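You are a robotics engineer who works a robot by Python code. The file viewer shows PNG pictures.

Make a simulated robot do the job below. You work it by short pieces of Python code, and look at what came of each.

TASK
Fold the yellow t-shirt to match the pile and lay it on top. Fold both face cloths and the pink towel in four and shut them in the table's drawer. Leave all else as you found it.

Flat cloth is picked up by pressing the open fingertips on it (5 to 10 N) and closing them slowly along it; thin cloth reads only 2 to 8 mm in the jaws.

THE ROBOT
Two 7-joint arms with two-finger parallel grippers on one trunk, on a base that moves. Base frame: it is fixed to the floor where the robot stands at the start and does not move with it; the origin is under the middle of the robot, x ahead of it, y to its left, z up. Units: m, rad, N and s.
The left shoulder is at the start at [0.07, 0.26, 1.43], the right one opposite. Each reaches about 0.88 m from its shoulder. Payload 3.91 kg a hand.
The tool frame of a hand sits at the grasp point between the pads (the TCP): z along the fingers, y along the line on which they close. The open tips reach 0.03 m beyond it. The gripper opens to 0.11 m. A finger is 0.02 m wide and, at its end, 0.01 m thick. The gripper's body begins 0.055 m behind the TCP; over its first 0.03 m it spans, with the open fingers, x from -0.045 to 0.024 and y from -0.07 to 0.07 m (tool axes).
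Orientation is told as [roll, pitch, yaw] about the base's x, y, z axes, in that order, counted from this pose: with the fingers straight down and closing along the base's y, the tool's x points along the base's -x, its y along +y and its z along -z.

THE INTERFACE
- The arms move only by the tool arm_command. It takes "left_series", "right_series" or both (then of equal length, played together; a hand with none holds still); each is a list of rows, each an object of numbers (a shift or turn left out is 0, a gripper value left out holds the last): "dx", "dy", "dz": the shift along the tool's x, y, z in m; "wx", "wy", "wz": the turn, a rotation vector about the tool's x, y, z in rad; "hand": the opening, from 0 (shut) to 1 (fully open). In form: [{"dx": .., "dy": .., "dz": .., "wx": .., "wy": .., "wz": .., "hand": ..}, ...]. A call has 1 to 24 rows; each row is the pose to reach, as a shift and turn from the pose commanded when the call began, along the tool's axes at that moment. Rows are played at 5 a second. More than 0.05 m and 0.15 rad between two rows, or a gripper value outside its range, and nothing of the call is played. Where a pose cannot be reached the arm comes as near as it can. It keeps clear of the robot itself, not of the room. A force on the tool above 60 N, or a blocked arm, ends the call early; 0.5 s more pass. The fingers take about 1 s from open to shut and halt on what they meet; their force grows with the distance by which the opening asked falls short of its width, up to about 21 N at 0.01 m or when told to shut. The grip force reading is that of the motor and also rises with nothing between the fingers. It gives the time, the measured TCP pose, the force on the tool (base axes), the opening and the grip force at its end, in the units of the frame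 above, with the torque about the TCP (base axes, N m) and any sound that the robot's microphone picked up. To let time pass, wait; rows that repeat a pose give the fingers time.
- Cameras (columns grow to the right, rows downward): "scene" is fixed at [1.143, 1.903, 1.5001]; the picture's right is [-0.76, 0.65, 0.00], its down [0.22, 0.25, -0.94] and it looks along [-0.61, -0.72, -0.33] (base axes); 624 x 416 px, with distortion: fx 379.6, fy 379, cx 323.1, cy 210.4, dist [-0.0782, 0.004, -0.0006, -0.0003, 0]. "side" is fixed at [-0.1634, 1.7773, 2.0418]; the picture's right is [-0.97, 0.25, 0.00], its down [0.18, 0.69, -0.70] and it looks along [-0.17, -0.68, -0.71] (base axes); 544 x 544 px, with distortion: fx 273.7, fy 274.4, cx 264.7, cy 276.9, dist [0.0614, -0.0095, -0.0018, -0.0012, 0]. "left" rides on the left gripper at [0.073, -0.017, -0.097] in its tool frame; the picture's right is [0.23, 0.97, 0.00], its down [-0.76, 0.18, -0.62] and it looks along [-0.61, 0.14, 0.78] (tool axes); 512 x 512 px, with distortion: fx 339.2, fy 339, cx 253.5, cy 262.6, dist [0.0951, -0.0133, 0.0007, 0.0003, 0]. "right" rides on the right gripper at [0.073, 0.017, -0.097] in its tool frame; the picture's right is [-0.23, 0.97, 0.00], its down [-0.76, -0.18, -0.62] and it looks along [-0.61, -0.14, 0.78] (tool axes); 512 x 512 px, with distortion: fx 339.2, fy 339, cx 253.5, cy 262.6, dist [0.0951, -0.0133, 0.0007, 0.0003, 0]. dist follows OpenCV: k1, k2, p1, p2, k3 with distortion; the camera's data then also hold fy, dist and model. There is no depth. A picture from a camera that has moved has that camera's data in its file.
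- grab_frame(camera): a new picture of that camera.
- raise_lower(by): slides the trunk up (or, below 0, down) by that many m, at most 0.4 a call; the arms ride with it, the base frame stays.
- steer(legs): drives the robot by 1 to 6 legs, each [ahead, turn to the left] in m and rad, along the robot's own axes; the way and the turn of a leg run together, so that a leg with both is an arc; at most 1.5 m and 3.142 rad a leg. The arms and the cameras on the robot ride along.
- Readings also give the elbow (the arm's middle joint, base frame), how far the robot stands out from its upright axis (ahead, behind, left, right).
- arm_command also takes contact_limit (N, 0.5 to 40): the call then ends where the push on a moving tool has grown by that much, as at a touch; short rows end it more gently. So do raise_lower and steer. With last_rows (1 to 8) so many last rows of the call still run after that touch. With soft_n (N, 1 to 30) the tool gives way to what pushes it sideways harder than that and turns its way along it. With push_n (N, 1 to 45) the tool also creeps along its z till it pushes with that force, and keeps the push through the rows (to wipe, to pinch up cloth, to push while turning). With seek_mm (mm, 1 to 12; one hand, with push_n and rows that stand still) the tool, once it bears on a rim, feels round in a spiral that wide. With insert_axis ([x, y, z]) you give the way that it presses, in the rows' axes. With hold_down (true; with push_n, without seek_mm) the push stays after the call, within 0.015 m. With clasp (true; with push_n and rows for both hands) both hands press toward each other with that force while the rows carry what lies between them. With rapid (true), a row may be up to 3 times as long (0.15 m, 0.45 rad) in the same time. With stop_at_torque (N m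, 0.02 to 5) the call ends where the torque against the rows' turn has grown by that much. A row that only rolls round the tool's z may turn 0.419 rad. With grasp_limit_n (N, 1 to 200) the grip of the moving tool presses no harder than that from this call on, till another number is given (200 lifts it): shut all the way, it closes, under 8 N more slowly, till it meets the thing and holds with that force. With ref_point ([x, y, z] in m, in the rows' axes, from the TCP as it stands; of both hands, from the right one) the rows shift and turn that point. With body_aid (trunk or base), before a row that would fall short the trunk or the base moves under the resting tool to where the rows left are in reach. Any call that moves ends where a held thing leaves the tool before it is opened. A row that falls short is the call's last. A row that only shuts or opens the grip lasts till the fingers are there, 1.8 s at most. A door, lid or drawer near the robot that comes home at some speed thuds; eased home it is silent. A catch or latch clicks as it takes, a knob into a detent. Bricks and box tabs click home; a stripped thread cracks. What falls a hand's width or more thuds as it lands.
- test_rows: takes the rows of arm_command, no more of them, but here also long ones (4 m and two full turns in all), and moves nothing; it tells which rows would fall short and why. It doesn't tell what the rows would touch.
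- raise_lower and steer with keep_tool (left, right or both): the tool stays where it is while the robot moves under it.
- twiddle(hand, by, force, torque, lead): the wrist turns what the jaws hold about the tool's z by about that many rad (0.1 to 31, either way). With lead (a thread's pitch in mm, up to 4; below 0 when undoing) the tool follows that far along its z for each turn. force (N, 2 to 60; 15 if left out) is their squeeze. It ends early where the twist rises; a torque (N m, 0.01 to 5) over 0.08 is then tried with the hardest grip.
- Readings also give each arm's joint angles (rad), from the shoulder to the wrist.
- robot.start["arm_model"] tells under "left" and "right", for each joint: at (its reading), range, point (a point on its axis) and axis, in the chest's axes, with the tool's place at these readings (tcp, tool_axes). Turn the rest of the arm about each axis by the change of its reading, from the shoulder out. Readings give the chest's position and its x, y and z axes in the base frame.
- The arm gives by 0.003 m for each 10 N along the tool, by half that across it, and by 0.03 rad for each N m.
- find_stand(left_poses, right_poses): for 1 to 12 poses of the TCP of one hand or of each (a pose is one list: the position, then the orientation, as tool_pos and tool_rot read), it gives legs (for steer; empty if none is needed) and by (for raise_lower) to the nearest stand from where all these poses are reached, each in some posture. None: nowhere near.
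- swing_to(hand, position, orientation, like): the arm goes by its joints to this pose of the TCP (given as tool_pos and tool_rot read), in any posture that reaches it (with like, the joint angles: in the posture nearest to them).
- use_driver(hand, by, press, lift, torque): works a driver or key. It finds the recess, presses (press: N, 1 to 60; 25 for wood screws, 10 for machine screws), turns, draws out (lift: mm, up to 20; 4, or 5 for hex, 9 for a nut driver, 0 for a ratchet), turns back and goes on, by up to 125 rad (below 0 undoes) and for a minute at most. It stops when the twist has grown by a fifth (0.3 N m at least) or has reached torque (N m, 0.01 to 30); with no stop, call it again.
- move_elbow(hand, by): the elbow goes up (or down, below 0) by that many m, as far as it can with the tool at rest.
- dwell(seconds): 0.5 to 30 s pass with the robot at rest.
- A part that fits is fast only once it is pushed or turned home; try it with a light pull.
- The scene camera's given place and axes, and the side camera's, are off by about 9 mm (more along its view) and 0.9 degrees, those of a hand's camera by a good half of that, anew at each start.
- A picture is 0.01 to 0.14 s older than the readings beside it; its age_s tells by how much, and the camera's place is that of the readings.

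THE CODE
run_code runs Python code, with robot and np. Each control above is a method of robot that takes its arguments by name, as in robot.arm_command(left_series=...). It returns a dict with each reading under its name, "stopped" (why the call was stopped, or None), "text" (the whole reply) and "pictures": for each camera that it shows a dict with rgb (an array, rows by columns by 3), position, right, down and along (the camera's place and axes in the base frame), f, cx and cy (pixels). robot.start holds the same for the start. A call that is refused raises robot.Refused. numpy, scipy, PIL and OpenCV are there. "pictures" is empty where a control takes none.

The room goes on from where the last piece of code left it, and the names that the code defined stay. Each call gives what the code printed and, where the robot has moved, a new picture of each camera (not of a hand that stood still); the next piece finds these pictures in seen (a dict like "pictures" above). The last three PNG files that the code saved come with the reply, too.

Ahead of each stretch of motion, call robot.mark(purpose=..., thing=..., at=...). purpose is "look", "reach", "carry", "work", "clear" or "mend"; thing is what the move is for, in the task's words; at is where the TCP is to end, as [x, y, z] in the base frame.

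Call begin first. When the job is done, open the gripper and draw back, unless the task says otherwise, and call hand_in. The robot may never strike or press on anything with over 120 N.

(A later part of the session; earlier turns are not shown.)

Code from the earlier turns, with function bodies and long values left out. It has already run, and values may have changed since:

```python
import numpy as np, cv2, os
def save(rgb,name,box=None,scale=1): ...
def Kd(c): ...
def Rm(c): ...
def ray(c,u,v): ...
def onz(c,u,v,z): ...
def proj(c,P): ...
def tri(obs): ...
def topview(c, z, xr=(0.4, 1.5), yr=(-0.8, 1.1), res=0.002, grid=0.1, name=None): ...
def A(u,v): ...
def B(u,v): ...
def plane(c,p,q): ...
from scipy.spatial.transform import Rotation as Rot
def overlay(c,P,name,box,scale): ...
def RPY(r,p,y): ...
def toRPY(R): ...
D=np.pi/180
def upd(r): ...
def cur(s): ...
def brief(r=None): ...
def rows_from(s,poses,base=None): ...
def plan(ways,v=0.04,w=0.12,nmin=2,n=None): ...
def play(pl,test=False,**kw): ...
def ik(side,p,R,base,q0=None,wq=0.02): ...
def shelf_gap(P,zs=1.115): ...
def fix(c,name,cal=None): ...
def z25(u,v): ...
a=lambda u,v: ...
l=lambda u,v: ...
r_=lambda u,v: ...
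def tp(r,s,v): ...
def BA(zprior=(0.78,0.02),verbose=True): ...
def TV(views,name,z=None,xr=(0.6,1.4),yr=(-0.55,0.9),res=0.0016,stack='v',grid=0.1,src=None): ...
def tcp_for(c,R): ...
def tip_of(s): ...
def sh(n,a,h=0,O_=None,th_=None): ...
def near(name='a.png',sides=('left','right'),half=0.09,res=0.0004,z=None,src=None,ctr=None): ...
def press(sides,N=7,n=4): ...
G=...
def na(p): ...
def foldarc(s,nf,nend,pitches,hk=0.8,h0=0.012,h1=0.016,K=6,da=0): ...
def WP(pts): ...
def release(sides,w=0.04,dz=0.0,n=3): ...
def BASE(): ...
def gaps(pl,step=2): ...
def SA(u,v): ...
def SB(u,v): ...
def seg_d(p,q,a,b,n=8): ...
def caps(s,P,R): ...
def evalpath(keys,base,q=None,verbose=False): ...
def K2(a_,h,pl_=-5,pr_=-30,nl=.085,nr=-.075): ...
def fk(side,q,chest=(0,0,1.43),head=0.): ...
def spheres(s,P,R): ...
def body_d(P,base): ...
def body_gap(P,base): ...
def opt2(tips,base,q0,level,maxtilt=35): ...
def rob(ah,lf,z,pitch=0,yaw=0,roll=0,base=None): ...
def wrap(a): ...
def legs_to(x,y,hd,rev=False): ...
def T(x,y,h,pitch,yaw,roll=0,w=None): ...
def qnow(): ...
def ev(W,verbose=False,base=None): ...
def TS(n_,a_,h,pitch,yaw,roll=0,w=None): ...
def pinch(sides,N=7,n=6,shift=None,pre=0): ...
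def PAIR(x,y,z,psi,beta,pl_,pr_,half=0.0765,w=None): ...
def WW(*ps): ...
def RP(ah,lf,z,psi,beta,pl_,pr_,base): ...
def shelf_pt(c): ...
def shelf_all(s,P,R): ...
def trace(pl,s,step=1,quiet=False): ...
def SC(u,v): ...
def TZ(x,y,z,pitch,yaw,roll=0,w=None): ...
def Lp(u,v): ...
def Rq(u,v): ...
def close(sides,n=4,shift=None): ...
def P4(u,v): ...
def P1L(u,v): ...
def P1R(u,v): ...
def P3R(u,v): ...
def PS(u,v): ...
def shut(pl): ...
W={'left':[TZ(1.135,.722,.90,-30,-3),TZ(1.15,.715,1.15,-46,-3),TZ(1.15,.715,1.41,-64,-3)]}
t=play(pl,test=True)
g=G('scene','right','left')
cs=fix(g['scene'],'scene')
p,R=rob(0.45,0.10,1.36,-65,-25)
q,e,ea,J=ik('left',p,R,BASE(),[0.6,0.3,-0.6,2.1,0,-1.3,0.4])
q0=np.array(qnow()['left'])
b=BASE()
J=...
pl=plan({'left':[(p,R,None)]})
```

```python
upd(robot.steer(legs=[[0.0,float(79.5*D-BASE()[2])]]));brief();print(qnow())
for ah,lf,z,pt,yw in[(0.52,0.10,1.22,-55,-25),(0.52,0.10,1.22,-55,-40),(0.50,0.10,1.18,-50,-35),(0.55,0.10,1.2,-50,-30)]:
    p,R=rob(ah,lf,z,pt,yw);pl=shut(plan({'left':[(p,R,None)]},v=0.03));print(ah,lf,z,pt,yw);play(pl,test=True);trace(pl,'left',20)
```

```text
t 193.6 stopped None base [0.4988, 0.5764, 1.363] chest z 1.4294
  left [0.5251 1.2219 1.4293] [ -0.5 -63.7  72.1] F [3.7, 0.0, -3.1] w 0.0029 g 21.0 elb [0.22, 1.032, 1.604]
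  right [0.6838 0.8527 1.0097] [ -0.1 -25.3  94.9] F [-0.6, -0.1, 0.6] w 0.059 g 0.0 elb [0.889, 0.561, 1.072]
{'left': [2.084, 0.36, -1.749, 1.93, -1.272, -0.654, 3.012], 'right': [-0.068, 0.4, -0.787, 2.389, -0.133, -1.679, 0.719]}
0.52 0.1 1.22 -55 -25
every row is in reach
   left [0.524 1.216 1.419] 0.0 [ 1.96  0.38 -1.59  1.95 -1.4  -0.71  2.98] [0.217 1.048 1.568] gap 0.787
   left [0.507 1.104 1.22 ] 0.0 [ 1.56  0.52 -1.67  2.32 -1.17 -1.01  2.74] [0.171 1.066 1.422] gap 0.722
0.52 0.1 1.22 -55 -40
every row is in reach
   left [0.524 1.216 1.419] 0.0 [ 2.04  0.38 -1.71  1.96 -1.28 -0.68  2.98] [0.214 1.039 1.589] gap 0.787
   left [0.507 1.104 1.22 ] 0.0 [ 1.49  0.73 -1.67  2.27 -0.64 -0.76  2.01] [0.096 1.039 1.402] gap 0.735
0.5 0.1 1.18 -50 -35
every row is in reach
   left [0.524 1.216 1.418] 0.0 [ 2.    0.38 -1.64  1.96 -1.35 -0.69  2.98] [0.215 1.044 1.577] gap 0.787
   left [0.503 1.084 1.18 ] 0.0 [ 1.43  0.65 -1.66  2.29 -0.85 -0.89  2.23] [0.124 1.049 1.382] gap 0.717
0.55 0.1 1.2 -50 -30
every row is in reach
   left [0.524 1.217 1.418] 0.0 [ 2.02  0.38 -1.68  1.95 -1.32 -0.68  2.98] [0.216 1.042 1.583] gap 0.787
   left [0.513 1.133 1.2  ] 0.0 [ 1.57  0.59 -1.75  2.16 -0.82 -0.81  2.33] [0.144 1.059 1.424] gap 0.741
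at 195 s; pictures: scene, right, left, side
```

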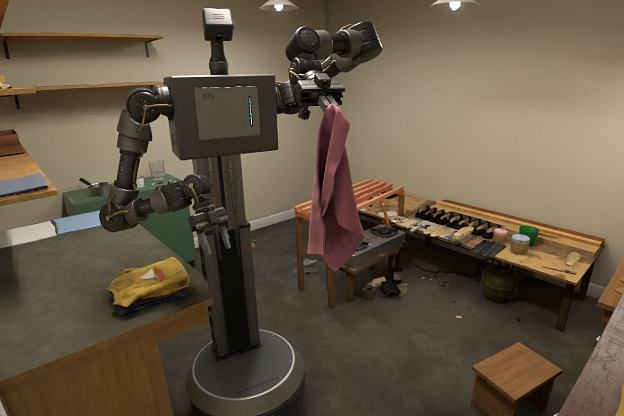

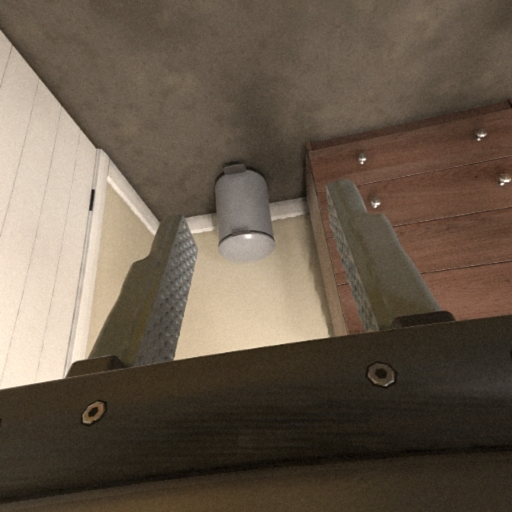

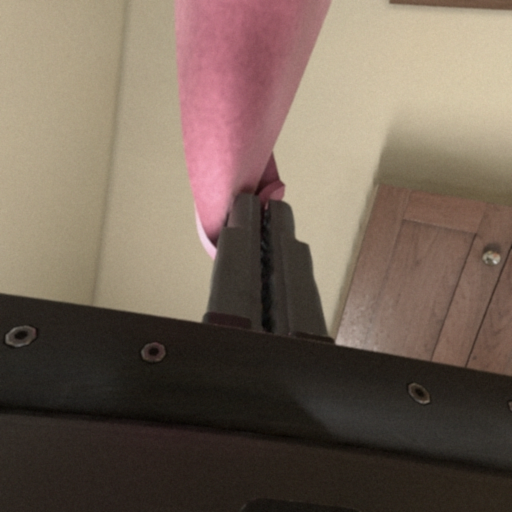

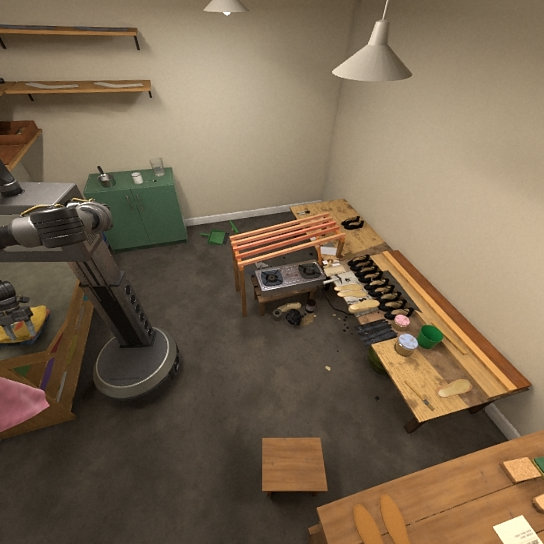

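```python
g=G();VH0=dict(g)
save(g['scene']['rgb'],'a.png',(280,85,390,285),5.5);save(g['side']['rgb'],'b.png',(0,350,90,460),9);save(g['left']['rgb'],'c.png',(150,100,350,300),4)
```

```text
at 198 s; pictures: a.png, b.png, c.png
```

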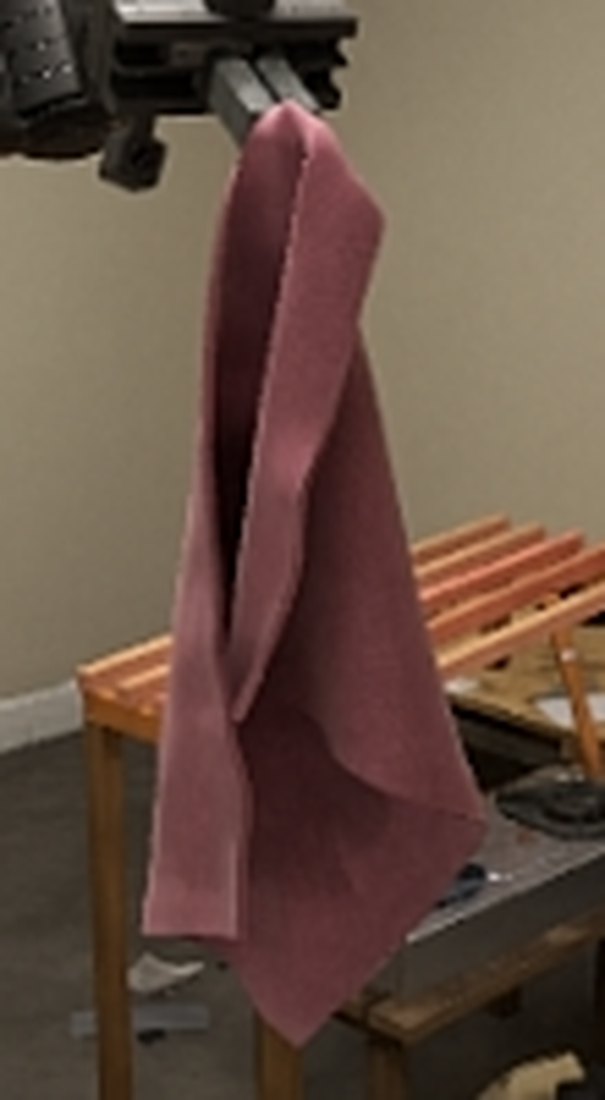

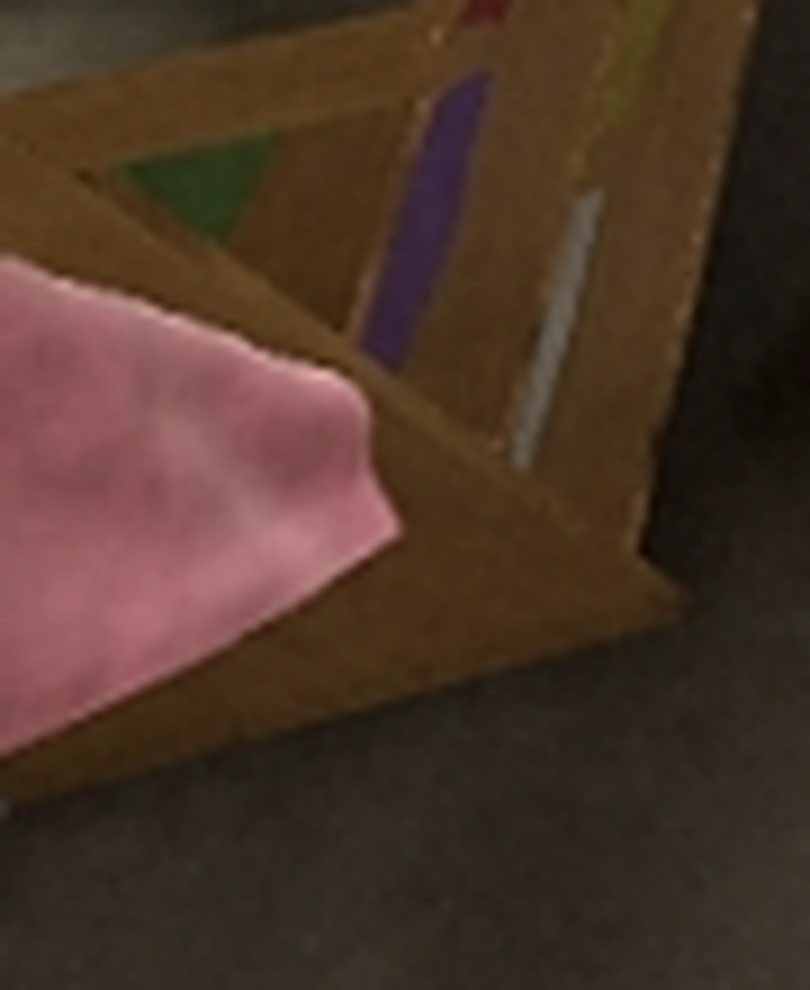

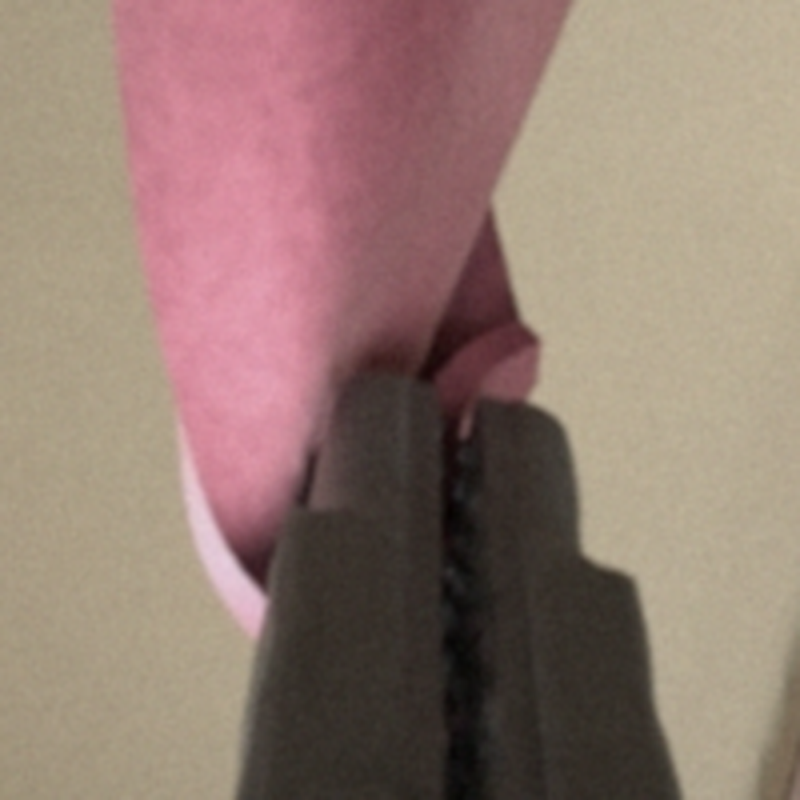

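```python
for yl,pl_ in[(-75,-52),(-60,-55),(-45,-55)]:
    W={'left':[(*rob(0.54,0.08,1.30,pl_,yl),None)],'right':[(*rob(0.43,-0.2,0.96,-55,55),0.06)]}
    print(yl,ev(W,True));pl=plan(W,v=0.025,w=0.07);pl['left']=shut(pl)['left'];print(len(pl['left']));t=play(pl,test=True)
    if 'every row' in t['text']:
        robot.mark(purpose='reach',thing='pink towel',at=[float(v) for v in rob(0.55,0.02,0.93)[0]])
        play(pl);upd(robot.dwell(seconds=1.0));brief();print(qnow());g=G();VH1=dict(g)
        save(g['scene']['rgb'],'a.png',(230,110,380,310),5.5);save(g['side']['rgb'],'b.png',(0,310,110,440),8);save(g['right']['rgb'],'c.png',(0,0,512,380),2.2)
        break
```

```text
left [0.53  1.119 1.3  ] 0.0 [ 1.72  0.73 -1.68  1.97 -0.61  0.12  1.61] [0.09 1.04 1.47]
   right [0.782 0.954 0.96 ] 0.0 [ 0.1   0.81 -0.68  1.88 -0.48 -0.22  0.64] [1.03 0.59 1.16]
   arms 0.387
-75 {'err': 0.0, 'arms': 0.387, 'body': 0.137, 'shelf': 0.058, 'q6': -0.219, 'q4': 1.882}
21
right hand would fall short: row 6, 7, 8, 9, 10, 11, 12, 13, 14, 15, 16, 17, 18, 19, 20, 21 (row 6: the arm can't take that pose from this posture; short by 0.005 m and 0.035 rad; another posture of the arm reaches the last pose; with body_aid the robot looks for a place from which the rows are in reach)
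   left [0.53  1.119 1.3  ] 0.0 [ 1.7   0.75 -1.66  2.11 -0.6  -0.21  1.82] [0.09 1.04 1.46]
   right [0.782 0.954 0.96 ] 0.0 [ 0.1   0.81 -0.68  1.88 -0.48 -0.22  0.64] [1.03 0.59 1.16]
   arms 0.39
-60 {'err': 0.0, 'arms': 0.39, 'body': 0.139, 'shelf': 0.058, 'q6': -0.219, 'q4': 1.882}
17
right hand would fall short: row 4, 5, 7, 8, 9, 10, 11, 12, 13, 14, 15, 16, 17 (row 4: the arm can't take that pose from this posture; short by 0.005 m and 0.035 rad; another posture of the arm reaches the last pose; with body_aid the robot looks for a place from which the rows are in reach)
   left [0.53  1.119 1.3  ] 0.0 [ 1.73  0.68 -1.66  2.21 -0.74 -0.51  2.15] [0.11 1.04 1.48]
   right [0.782 0.954 0.96 ] 0.0 [ 0.1   0.81 -0.68  1.88 -0.48 -0.22  0.64] [1.03 0.59 1.16]
   arms 0.393
-45 {'err': 0.0, 'arms': 0.393, 'body': 0.132, 'shelf': 0.058, 'q6': -0.515, 'q4': 1.882}
15
right hand would fall short: row 4, 5, 6, 7, 8, 9, 10, 11, 12, 13, 14, 15 (row 4: the arm can't take that pose from this posture; short by 0.007 m and 0.035 rad; another posture of the arm reaches the last pose; with body_aid the robot looks for a place from which the rows are in reach)
at 200 s; pictures: scene, side
```

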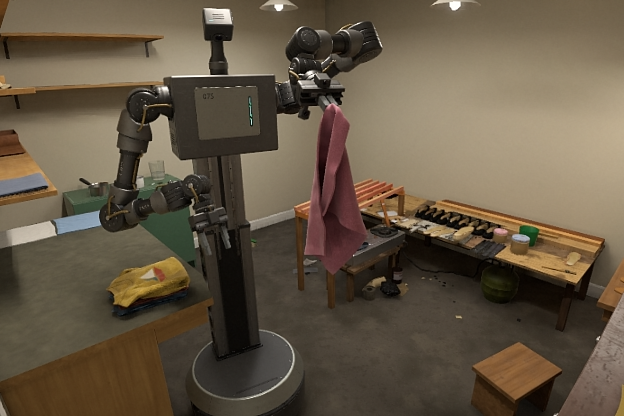

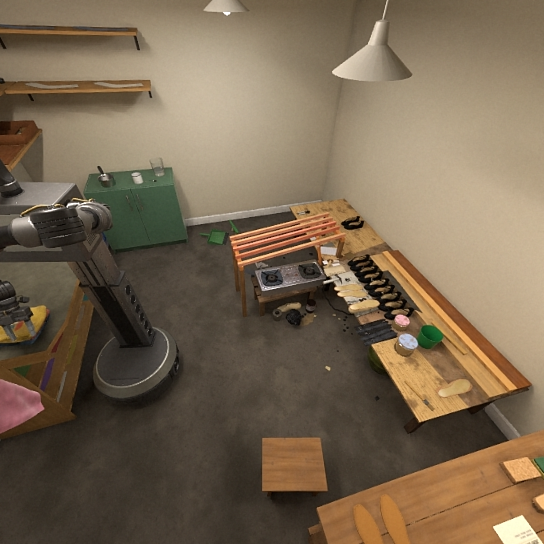

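```python
for ah,lf,z,pt,yw in[(0.48,-0.15,0.96,-55,35),(0.50,-0.14,0.96,-50,45),(0.46,-0.12,0.95,-55,30),(0.52,-0.16,0.96,-55,50)]:
    W={'left':[(*rob(0.58,0.09,1.38,-59,-35),None),(*rob(0.54,0.08,1.30,-52,-75),None)],'right':[(*rob(ah-.04,lf-.01,0.97,-30,20),0.06),(*rob(ah,lf,z,pt,yw),0.06)]}
    pl=plan(W,v=0.025,w=0.07);print(ah,lf,z,pt,yw,len(pl['left']));t=play(pl,test=True);trace(pl,'right',30)
```

```text
0.48 -0.15 0.96 -55 35 21
every row is in reach
   right [0.689 0.862 1.006] 0.0 [-0.07  0.39 -0.76  2.37 -0.08 -1.65  0.64] [0.887 0.56  1.071] gap 0.131
   right [0.743 1.013 0.96 ] 0.0 [ 0.09  0.56 -0.67  1.88 -0.23 -0.59  0.59] [0.957 0.603 1.101] gap 0.09
0.5 -0.14 0.96 -50 45 21
every row is in reach
   right [0.689 0.864 1.006] 0.0 [-0.07  0.39 -0.76  2.36 -0.08 -1.66  0.64] [0.885 0.561 1.07 ] gap 0.133
   right [0.737 1.035 0.96 ] 0.0 [ 0.24  0.55 -0.65  1.79 -0.56 -0.55  0.7 ] [0.965 0.652 1.112] gap 0.121
0.46 -0.12 0.95 -55 30 21
every row is in reach
   right [0.686 0.861 1.007] 0.0 [-0.07  0.39 -0.77  2.37 -0.1  -1.66  0.67] [0.887 0.562 1.071] gap 0.132
   right [0.71 1.   0.95] 0.0 [ 0.02  0.47 -0.74  1.9   0.   -0.68  0.44] [0.921 0.588 1.083] gap 0.111
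0.52 -0.16 0.96 -55 50 21
right hand would fall short: row 8, 9, 10, 11, 12, 13, 14, 15, 16, 17, 18, 19, 20, 21 (row 8: the arm would meet the robot's body; short by 0.005 m and 0.0 rad; another posture of the arm reaches the last pose; with body_aid the robot looks for a place from which the rows are in reach)
   right [0.691 0.865 1.006] 0.0 [-0.07  0.38 -0.75  2.36 -0.06 -1.65  0.61] [0.885 0.56  1.07 ] gap 0.134
   right [0.761 1.05  0.96 ] 0.0 [ 0.27  0.59 -0.63  1.68 -0.58 -0.32  0.63] [0.98  0.658 1.124] gap 0.119
at 200 s; pictures: scene, side
```

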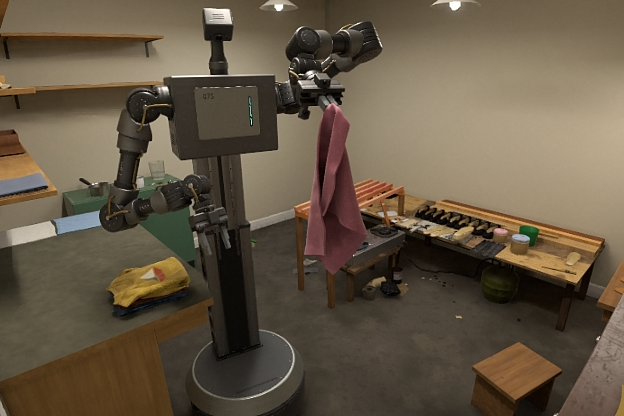

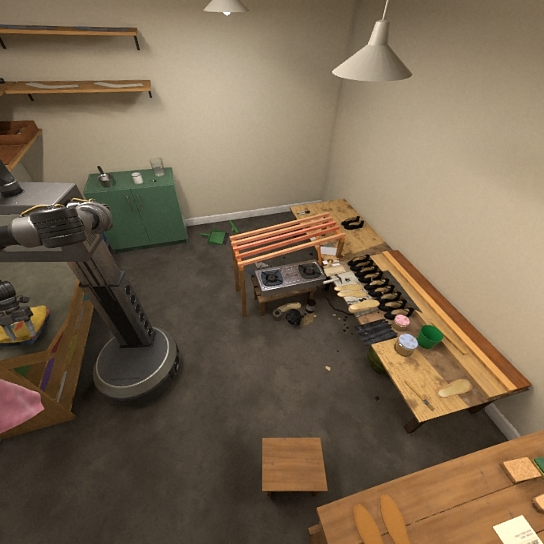

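```python
W={'left':[(*rob(0.62,0.08,1.38,-59,-35),None),(*rob(0.59,0.06,1.31,-52,-72),None)],'right':[(*rob(.46,-.15,0.97,-30,20),0.06),(*rob(.50,-.14,.96,-50,45),0.06)]}
pl=plan(W,v=0.025,w=0.07);pl['left']=shut(pl)['left'];print(len(pl['left']),trace(pl,'right',1,True));t=play(pl,test=True)
if 'every row' in t['text']:
    robot.mark(purpose='reach',thing='pink towel',at=[float(v) for v in rob(0.58,0.0,0.94)[0]])
    play(pl);upd(robot.dwell(seconds=1.0));brief();print(qnow());g=G();VH1=dict(g)
    save(g['scene']['rgb'],'a.png',(230,110,390,320),5.5);save(g['side']['rgb'],'b.png',(0,320,110,460),8);save(g['right']['rgb'],'c.png',(0,0,512,380),2.2)
```

```text
21 0.133
every row is in reach
t 206.9 stopped None base [0.4988, 0.5765, 1.363] chest z 1.4287
  left [0.56   1.1647 1.31  ] [  0.  -51.7   6.3] F [0.6, 2.3, -1.8] w 0.0027 g 20.7 elb [0.132, 1.052, 1.485]
  right [0.7368 1.0349 0.9602] [-1.00e-01 -4.99e+01  1.23e+02] F [-1.1, 0.1, 0.9] w 0.059 g 0.1 elb [0.757, 0.649, 1.054]
{'left': [1.756, 0.62, -1.709, 1.789, -0.597, 0.157, 1.627], 'right': [0.072, -0.075, 0.278, 1.726, -1.208, -0.869, 0.204]}
at 208 s; pictures: scene, right, left, side, a.png, b.png, c.png
```

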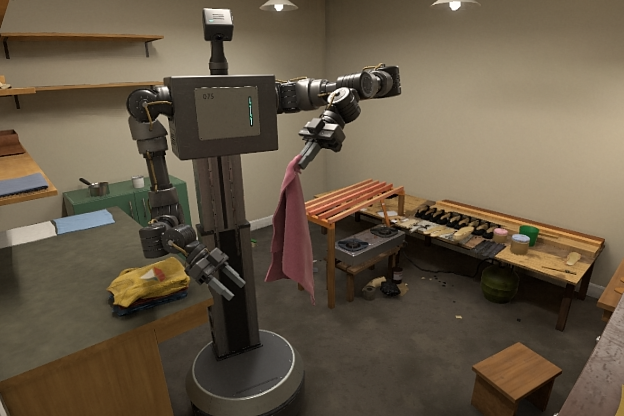

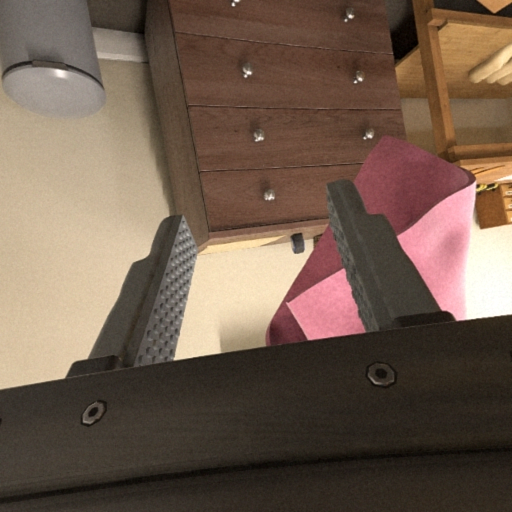

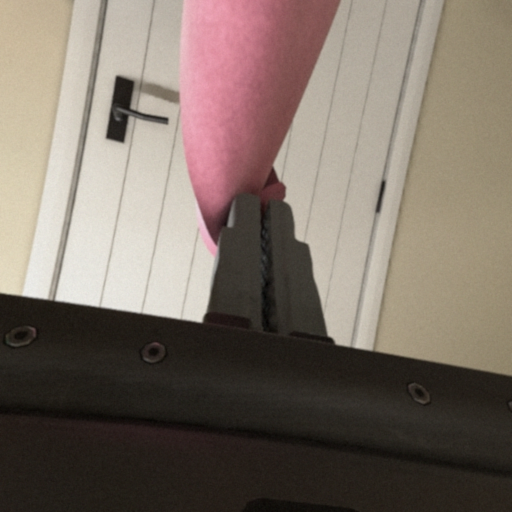

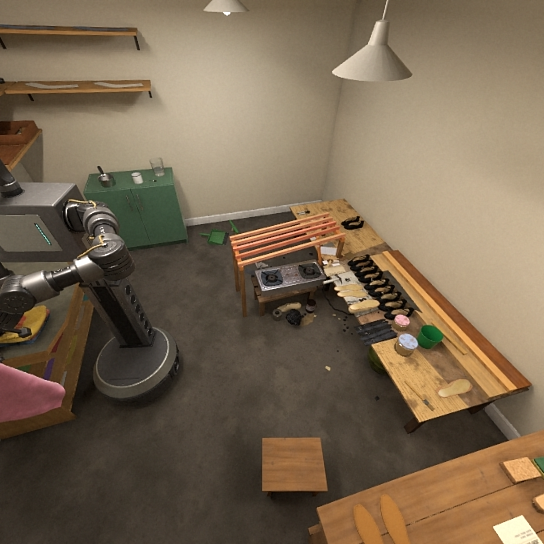

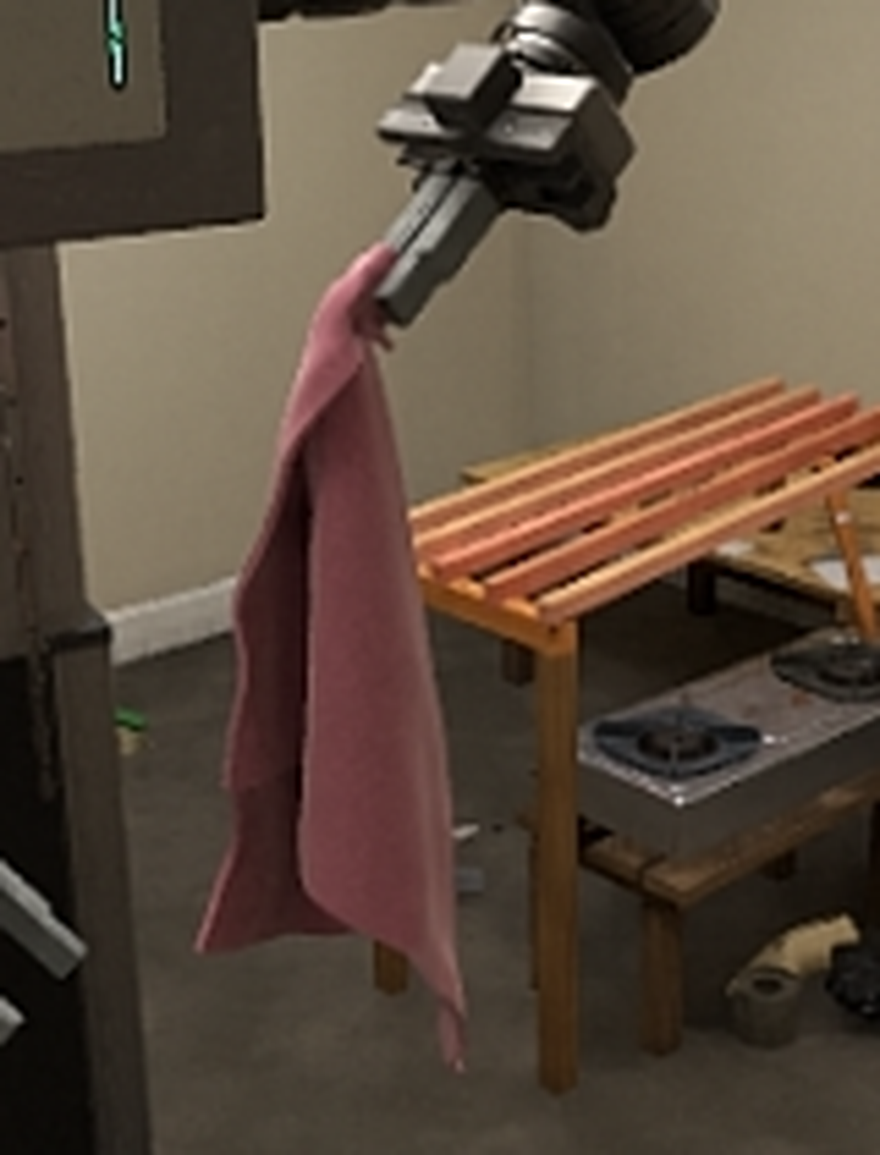

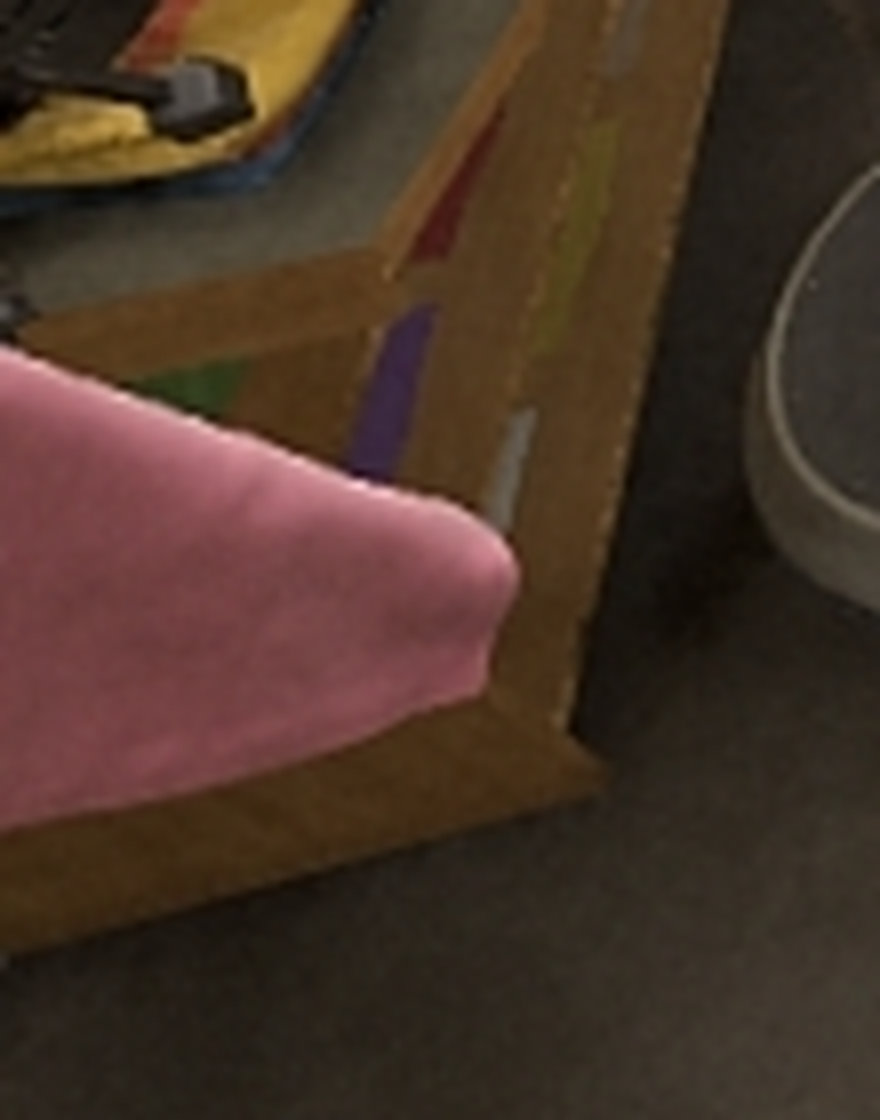

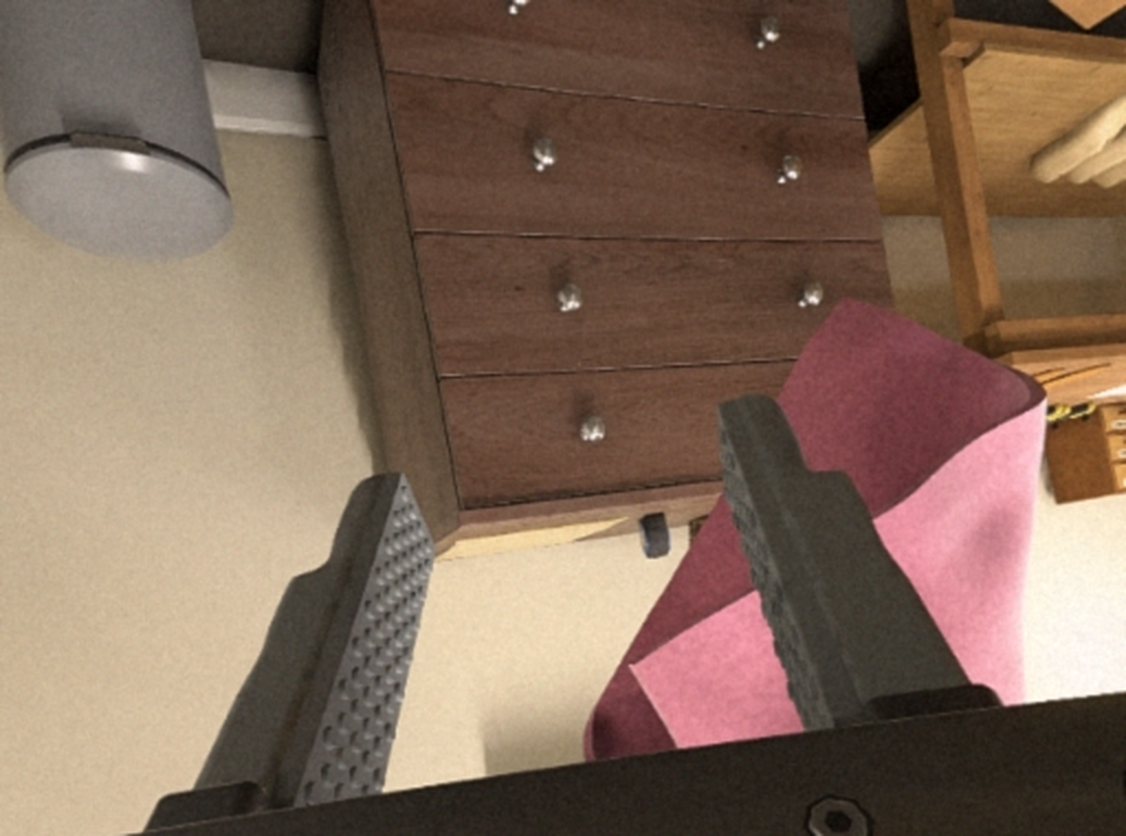

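```python
cs,cr=fix(VH1['scene'],'scene'),fix(VH1['right'],'right')
def SS(u,v): return (cs,230+u/5.5-.41,110+v/5.5-.41)
def RR_(u,v): return (cr,u/2.2-.27,v/2.2-.27)
Dc,e=tri([SS(196,950),RR_(629,665)]);print('D',Dc.round(3),e)
print('C',*tri([SS(460,1075),RR_(845,298)]))
def cut(ob,c2,pa,pb):
    o,n=plane(c2,pa,pb);o2,r=ray(*ob);return o2+r*((o-o2)@n/(r@n))
for uv in[(680,750),(655,708)]: print('long edge',cut(RR_(*uv),cs,SS(196,950)[1:],SS(236,840)[1:]).round(3))
for uv in[(755,590),(875,515),(960,450),(1044,400)]:
    o,r=ray(*RR_(*uv));best=None
    ts=np.linspace(.15,.45,300);P=o+ts[:,None]*r;uvp=proj(cs,P);U=(uvp[:,0]-230+.41)*5.5;Vv=(uvp[:,1]-110+.41)*5.5
    ve=np.interp(U,[196,250,300,355,440],[950,945,935,932,1000]);i=np.argmin(abs(Vv-ve)+1e3*((U<196)|(U>440)));print('bottom edge',P[i].round(3),round(U[i]),round(Vv[i]-ve[i]))
print(tip_of('left'),tip_of('right'),cr['position'])
```

```text
D [0.678 1.128 0.985] [0.0001, 0.0001]
C [0.53430332 1.15157951 0.86009795] [0.0016, 0.0016]
long edge [0.664 1.13  1.014]
long edge [0.671 1.129 1.   ]
bottom edge [0.63  1.122 0.969] 272 0
bottom edge [0.585 1.111 0.952] 332 0
bottom edge [0.566 1.092 0.937] 341 0
bottom edge [0.546 1.077 0.927] 354 -5
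[0.57846444 1.16673932 1.28512219] [0.7271539  1.04985585 0.93475839] [0.78838944 0.92696775 0.9642853 ]
at 208 s; pictures: none, as the robot has not moved
```

```python
tgt=Dc+0.023*np.array([-0.92,-0.04,0.39])
done=False
for yw,pt in[(165,-52),(155,-50),(148,-48)]:
    Rg=RPY(0,pt*D,yw*D);pg=tgt-0.014*Rg[:,2]
    Rm_=RPY(0,-45*D,(yw-12)*D)
    W={'right':[(pg-0.075*Rg[:,2]+[0.015,-0.008,-0.005],Rm_,0.055),(pg-0.04*Rg[:,2]+[0.008,0,0],Rg,0.055),(pg,Rg,0.05)]}
    pl=plan(W,v=0.025,w=0.1);t=play(pl,test=True)
    if 'every row' in t['text']:
        robot.mark(purpose='reach',thing='pink towel',at=[float(v) for v in pg])
        r=play(pl)
        if not r['stopped']:
            close(['right'],n=3)
        brief();g=G('scene','right');save(g['scene']['rgb'],'a.png',(190,110,370,320),5);save(g['right']['rgb'],'c.png',(0,0,512,380),2.2)
        break
```

```text
every row is in reach
close: None [('right', array([0.6486, 1.1293, 0.9787]), [-0.5, -0.2, 0.5], 0.0033, 20.8)]
t 213.6 stopped None base [0.4988, 0.5765, 1.363] chest z 1.4292
  left [0.56   1.1648 1.31  ] [  0.  -51.7   6.3] F [0.5, 2.3, -1.8] w 0.0027 g 20.8 elb [0.132, 1.052, 1.485]
  right [0.6668 1.1245 1.0034] [  0.3 -52.2 164.7] F [-0.5, -0.2, 0.5] w 0.0033 g 20.8 elb [0.907, 0.84, 1.182]
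at 214 s; pictures: scene, right, side, a.png, c.png
```

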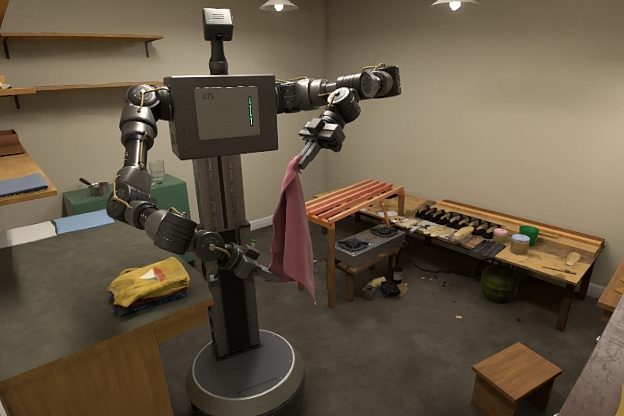

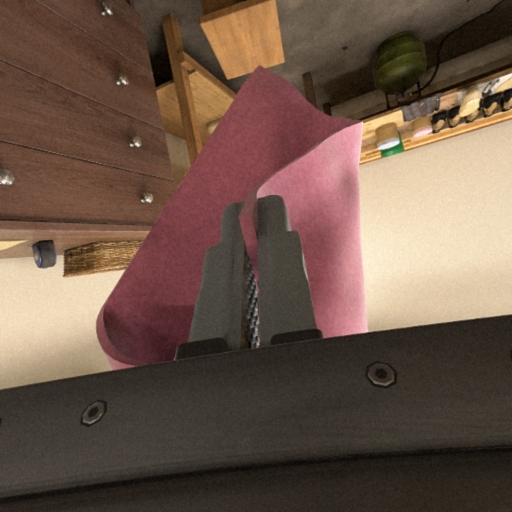

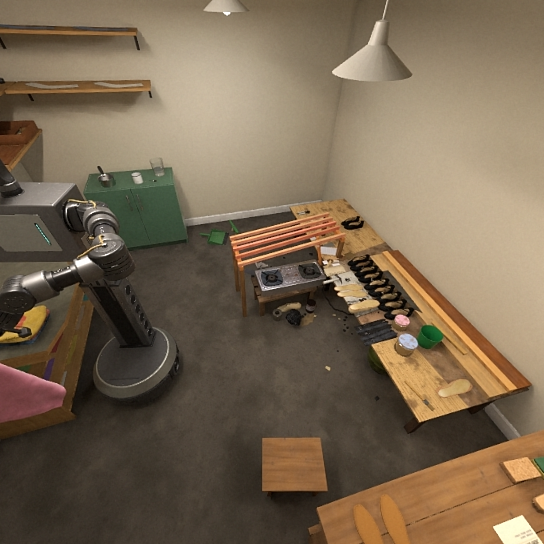

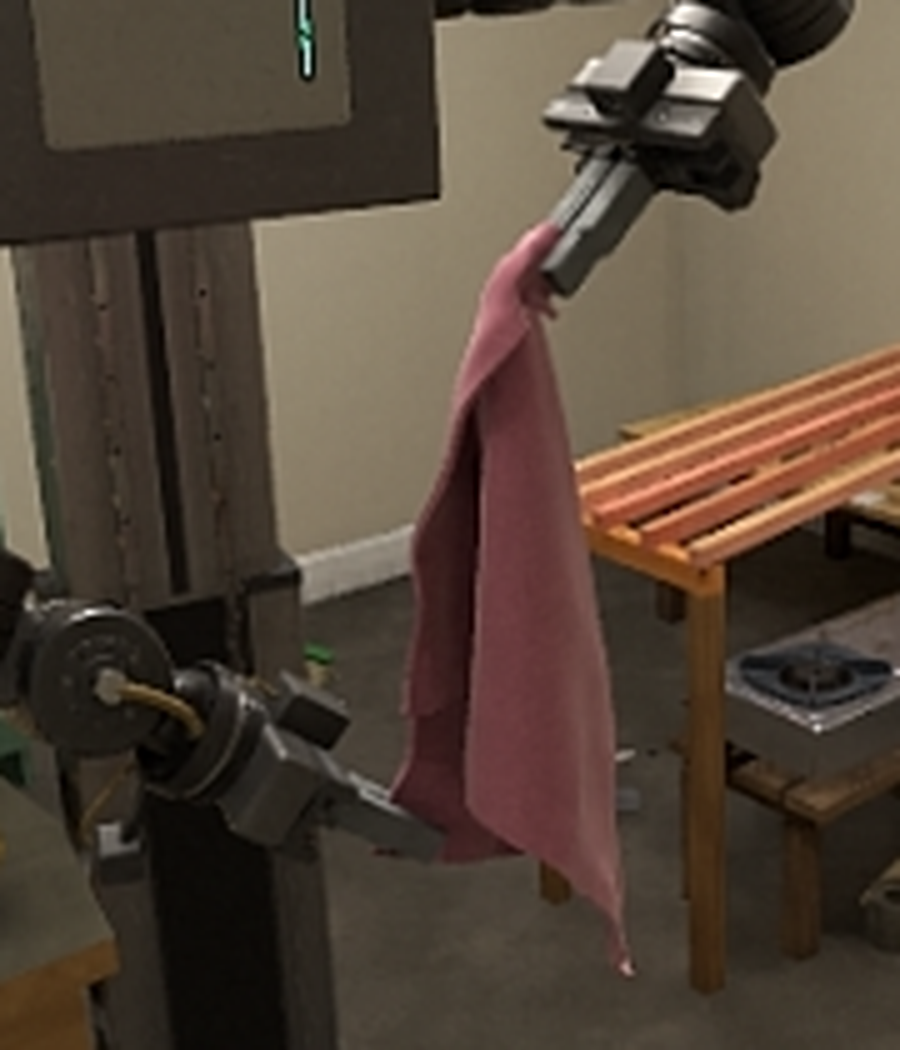

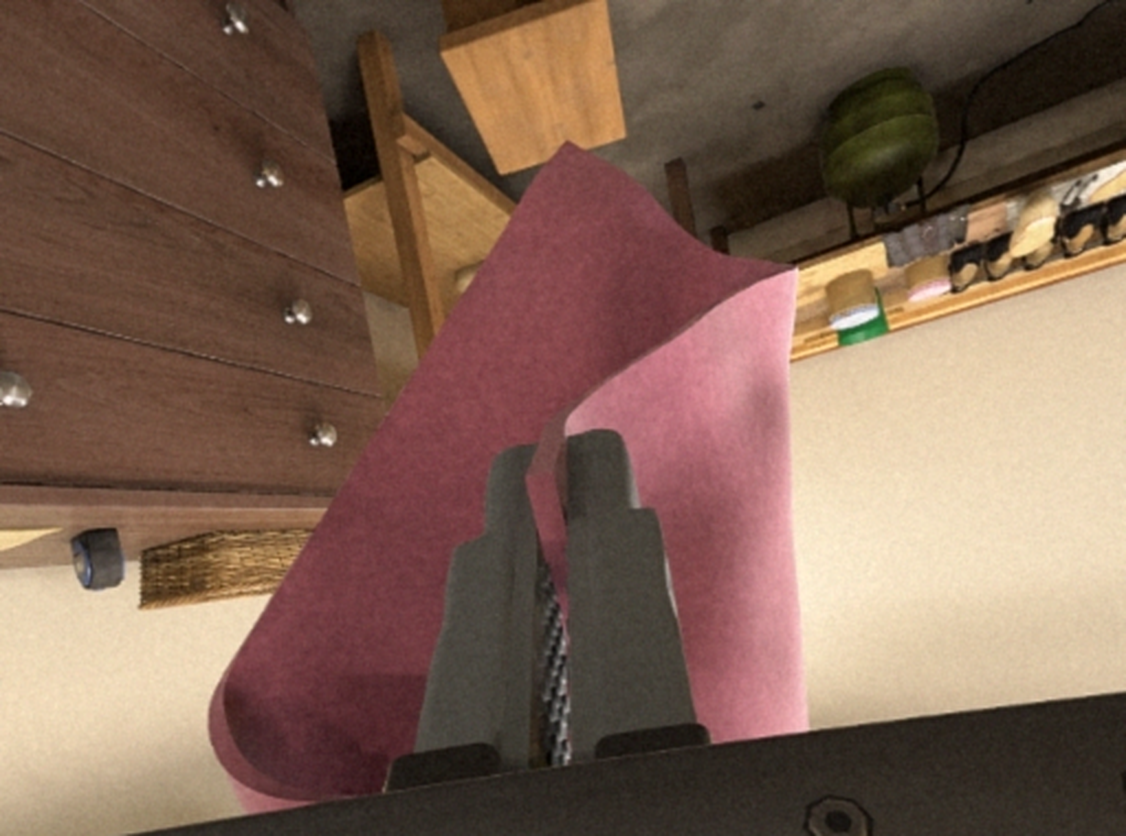

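```python
def RT(ah,lf,z,pitch,yaw,beta=0,w=None,base=None):
    b=base or BASE();p,_=rob(ah,lf,z,base=b)
    R=Rot.from_euler('z',b[2]).as_matrix()@Rot.from_euler('y',-beta*D).as_matrix()@RPY(0,pitch*D,yaw*D)
    return (p-0.02*R[:,2],R,w)
def grip_pt(s): p,R=cur(s);return p+0.02*R[:,2]
print(qnow(),np.linalg.norm(grip_pt('left')-grip_pt('right')))
for yl,yr,pt,be in[(-78,78,-18,12),(-70,70,-22,15),(-60,60,-22,20)]:
    W={'left':[RT(.53,.195,1.17,-38,-74,5),RT(.43,.255,.985,pt,yl,be)],'right':[RT(.51,-.03,.99,-38,82,5),RT(.43,-.03,.985,pt,yr,be)]}
    print(ev(W,True));pl=shut(plan(W,v=0.025,w=0.08));print(len(pl['left']),trace(pl,'right',1,True),max(np.linalg.norm(a[0]+.02*a[1][:,2]-b_[0]-.02*b_[1][:,2]) for a,b_ in zip(pl['left'],pl['right'])));t=play(pl,test=True)
    if 'every row' in t['text']:
        robot.mark(purpose='carry',thing='pink towel',at=[float(v) for v in W['left'][-1][0]])
        play(pl);brief();print(qnow());g=G('scene','side');save(g['scene']['rgb'],'a.png',(190,160,390,380),4.5);save(g['side']['rgb'],'b.png',(0,260,160,440),5.5)
        break
```

```text
{'left': [1.754, 0.62, -1.709, 1.789, -0.595, 0.155, 1.627], 'right': [0.773, 0.286, -0.709, 1.08, -1.213, -0.07, 0.311]} 0.31799857375748
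   left [0.402 1.132 1.185] 0.0 [ 1.67  0.93 -1.88  1.99 -0.65  0.06  1.31] [0.03 1.   1.45]
   right [0.642 1.062 1.006] 0.0 [ 0.64  0.34 -0.75  1.59 -1.23 -0.5   0.67] [0.92 0.8  1.15]
   arms 0.245
   left [0.329 1.045 1.003] 0.0 [ 1.37  0.93 -2.08  2.09 -0.57 -0.48  1.05] [0.03 0.99 1.36]
   right [0.619 0.983 1.003] 0.0 [ 0.83  0.31 -1.22  1.92 -1.45 -0.85  1.45] [0.91 0.85 1.19]
   arms 0.233
{'err': 0.0, 'arms': 0.233, 'body': 0.081, 'shelf': 0.256, 'q6': -0.85, 'q4': 1.59}
21 0.238 0.3153672384083269
every row is in reach
t 218.9 stopped None base [0.4988, 0.5765, 1.363] chest z 1.4288
  left [0.3295 1.0446 1.0018] [ 12.5 -20.3  -4.1] F [0.6, 0.8, -0.8] w 0.0027 g 21.2 elb [0.026, 0.991, 1.363]
  right [0.6197 0.9828 1.0024] [-12.7 -20.1 160.4] F [0.1, 0.2, -0.2] w 0.0033 g 20.6 elb [0.914, 0.852, 1.199]
{'left': [1.367, 0.929, -2.084, 2.093, -0.557, -0.475, 1.045], 'right': [0.874, 0.321, -1.29, 1.923, -1.391, -0.833, 1.459]}
at 220 s; pictures: scene, right, left, side, a.png, b.png
```

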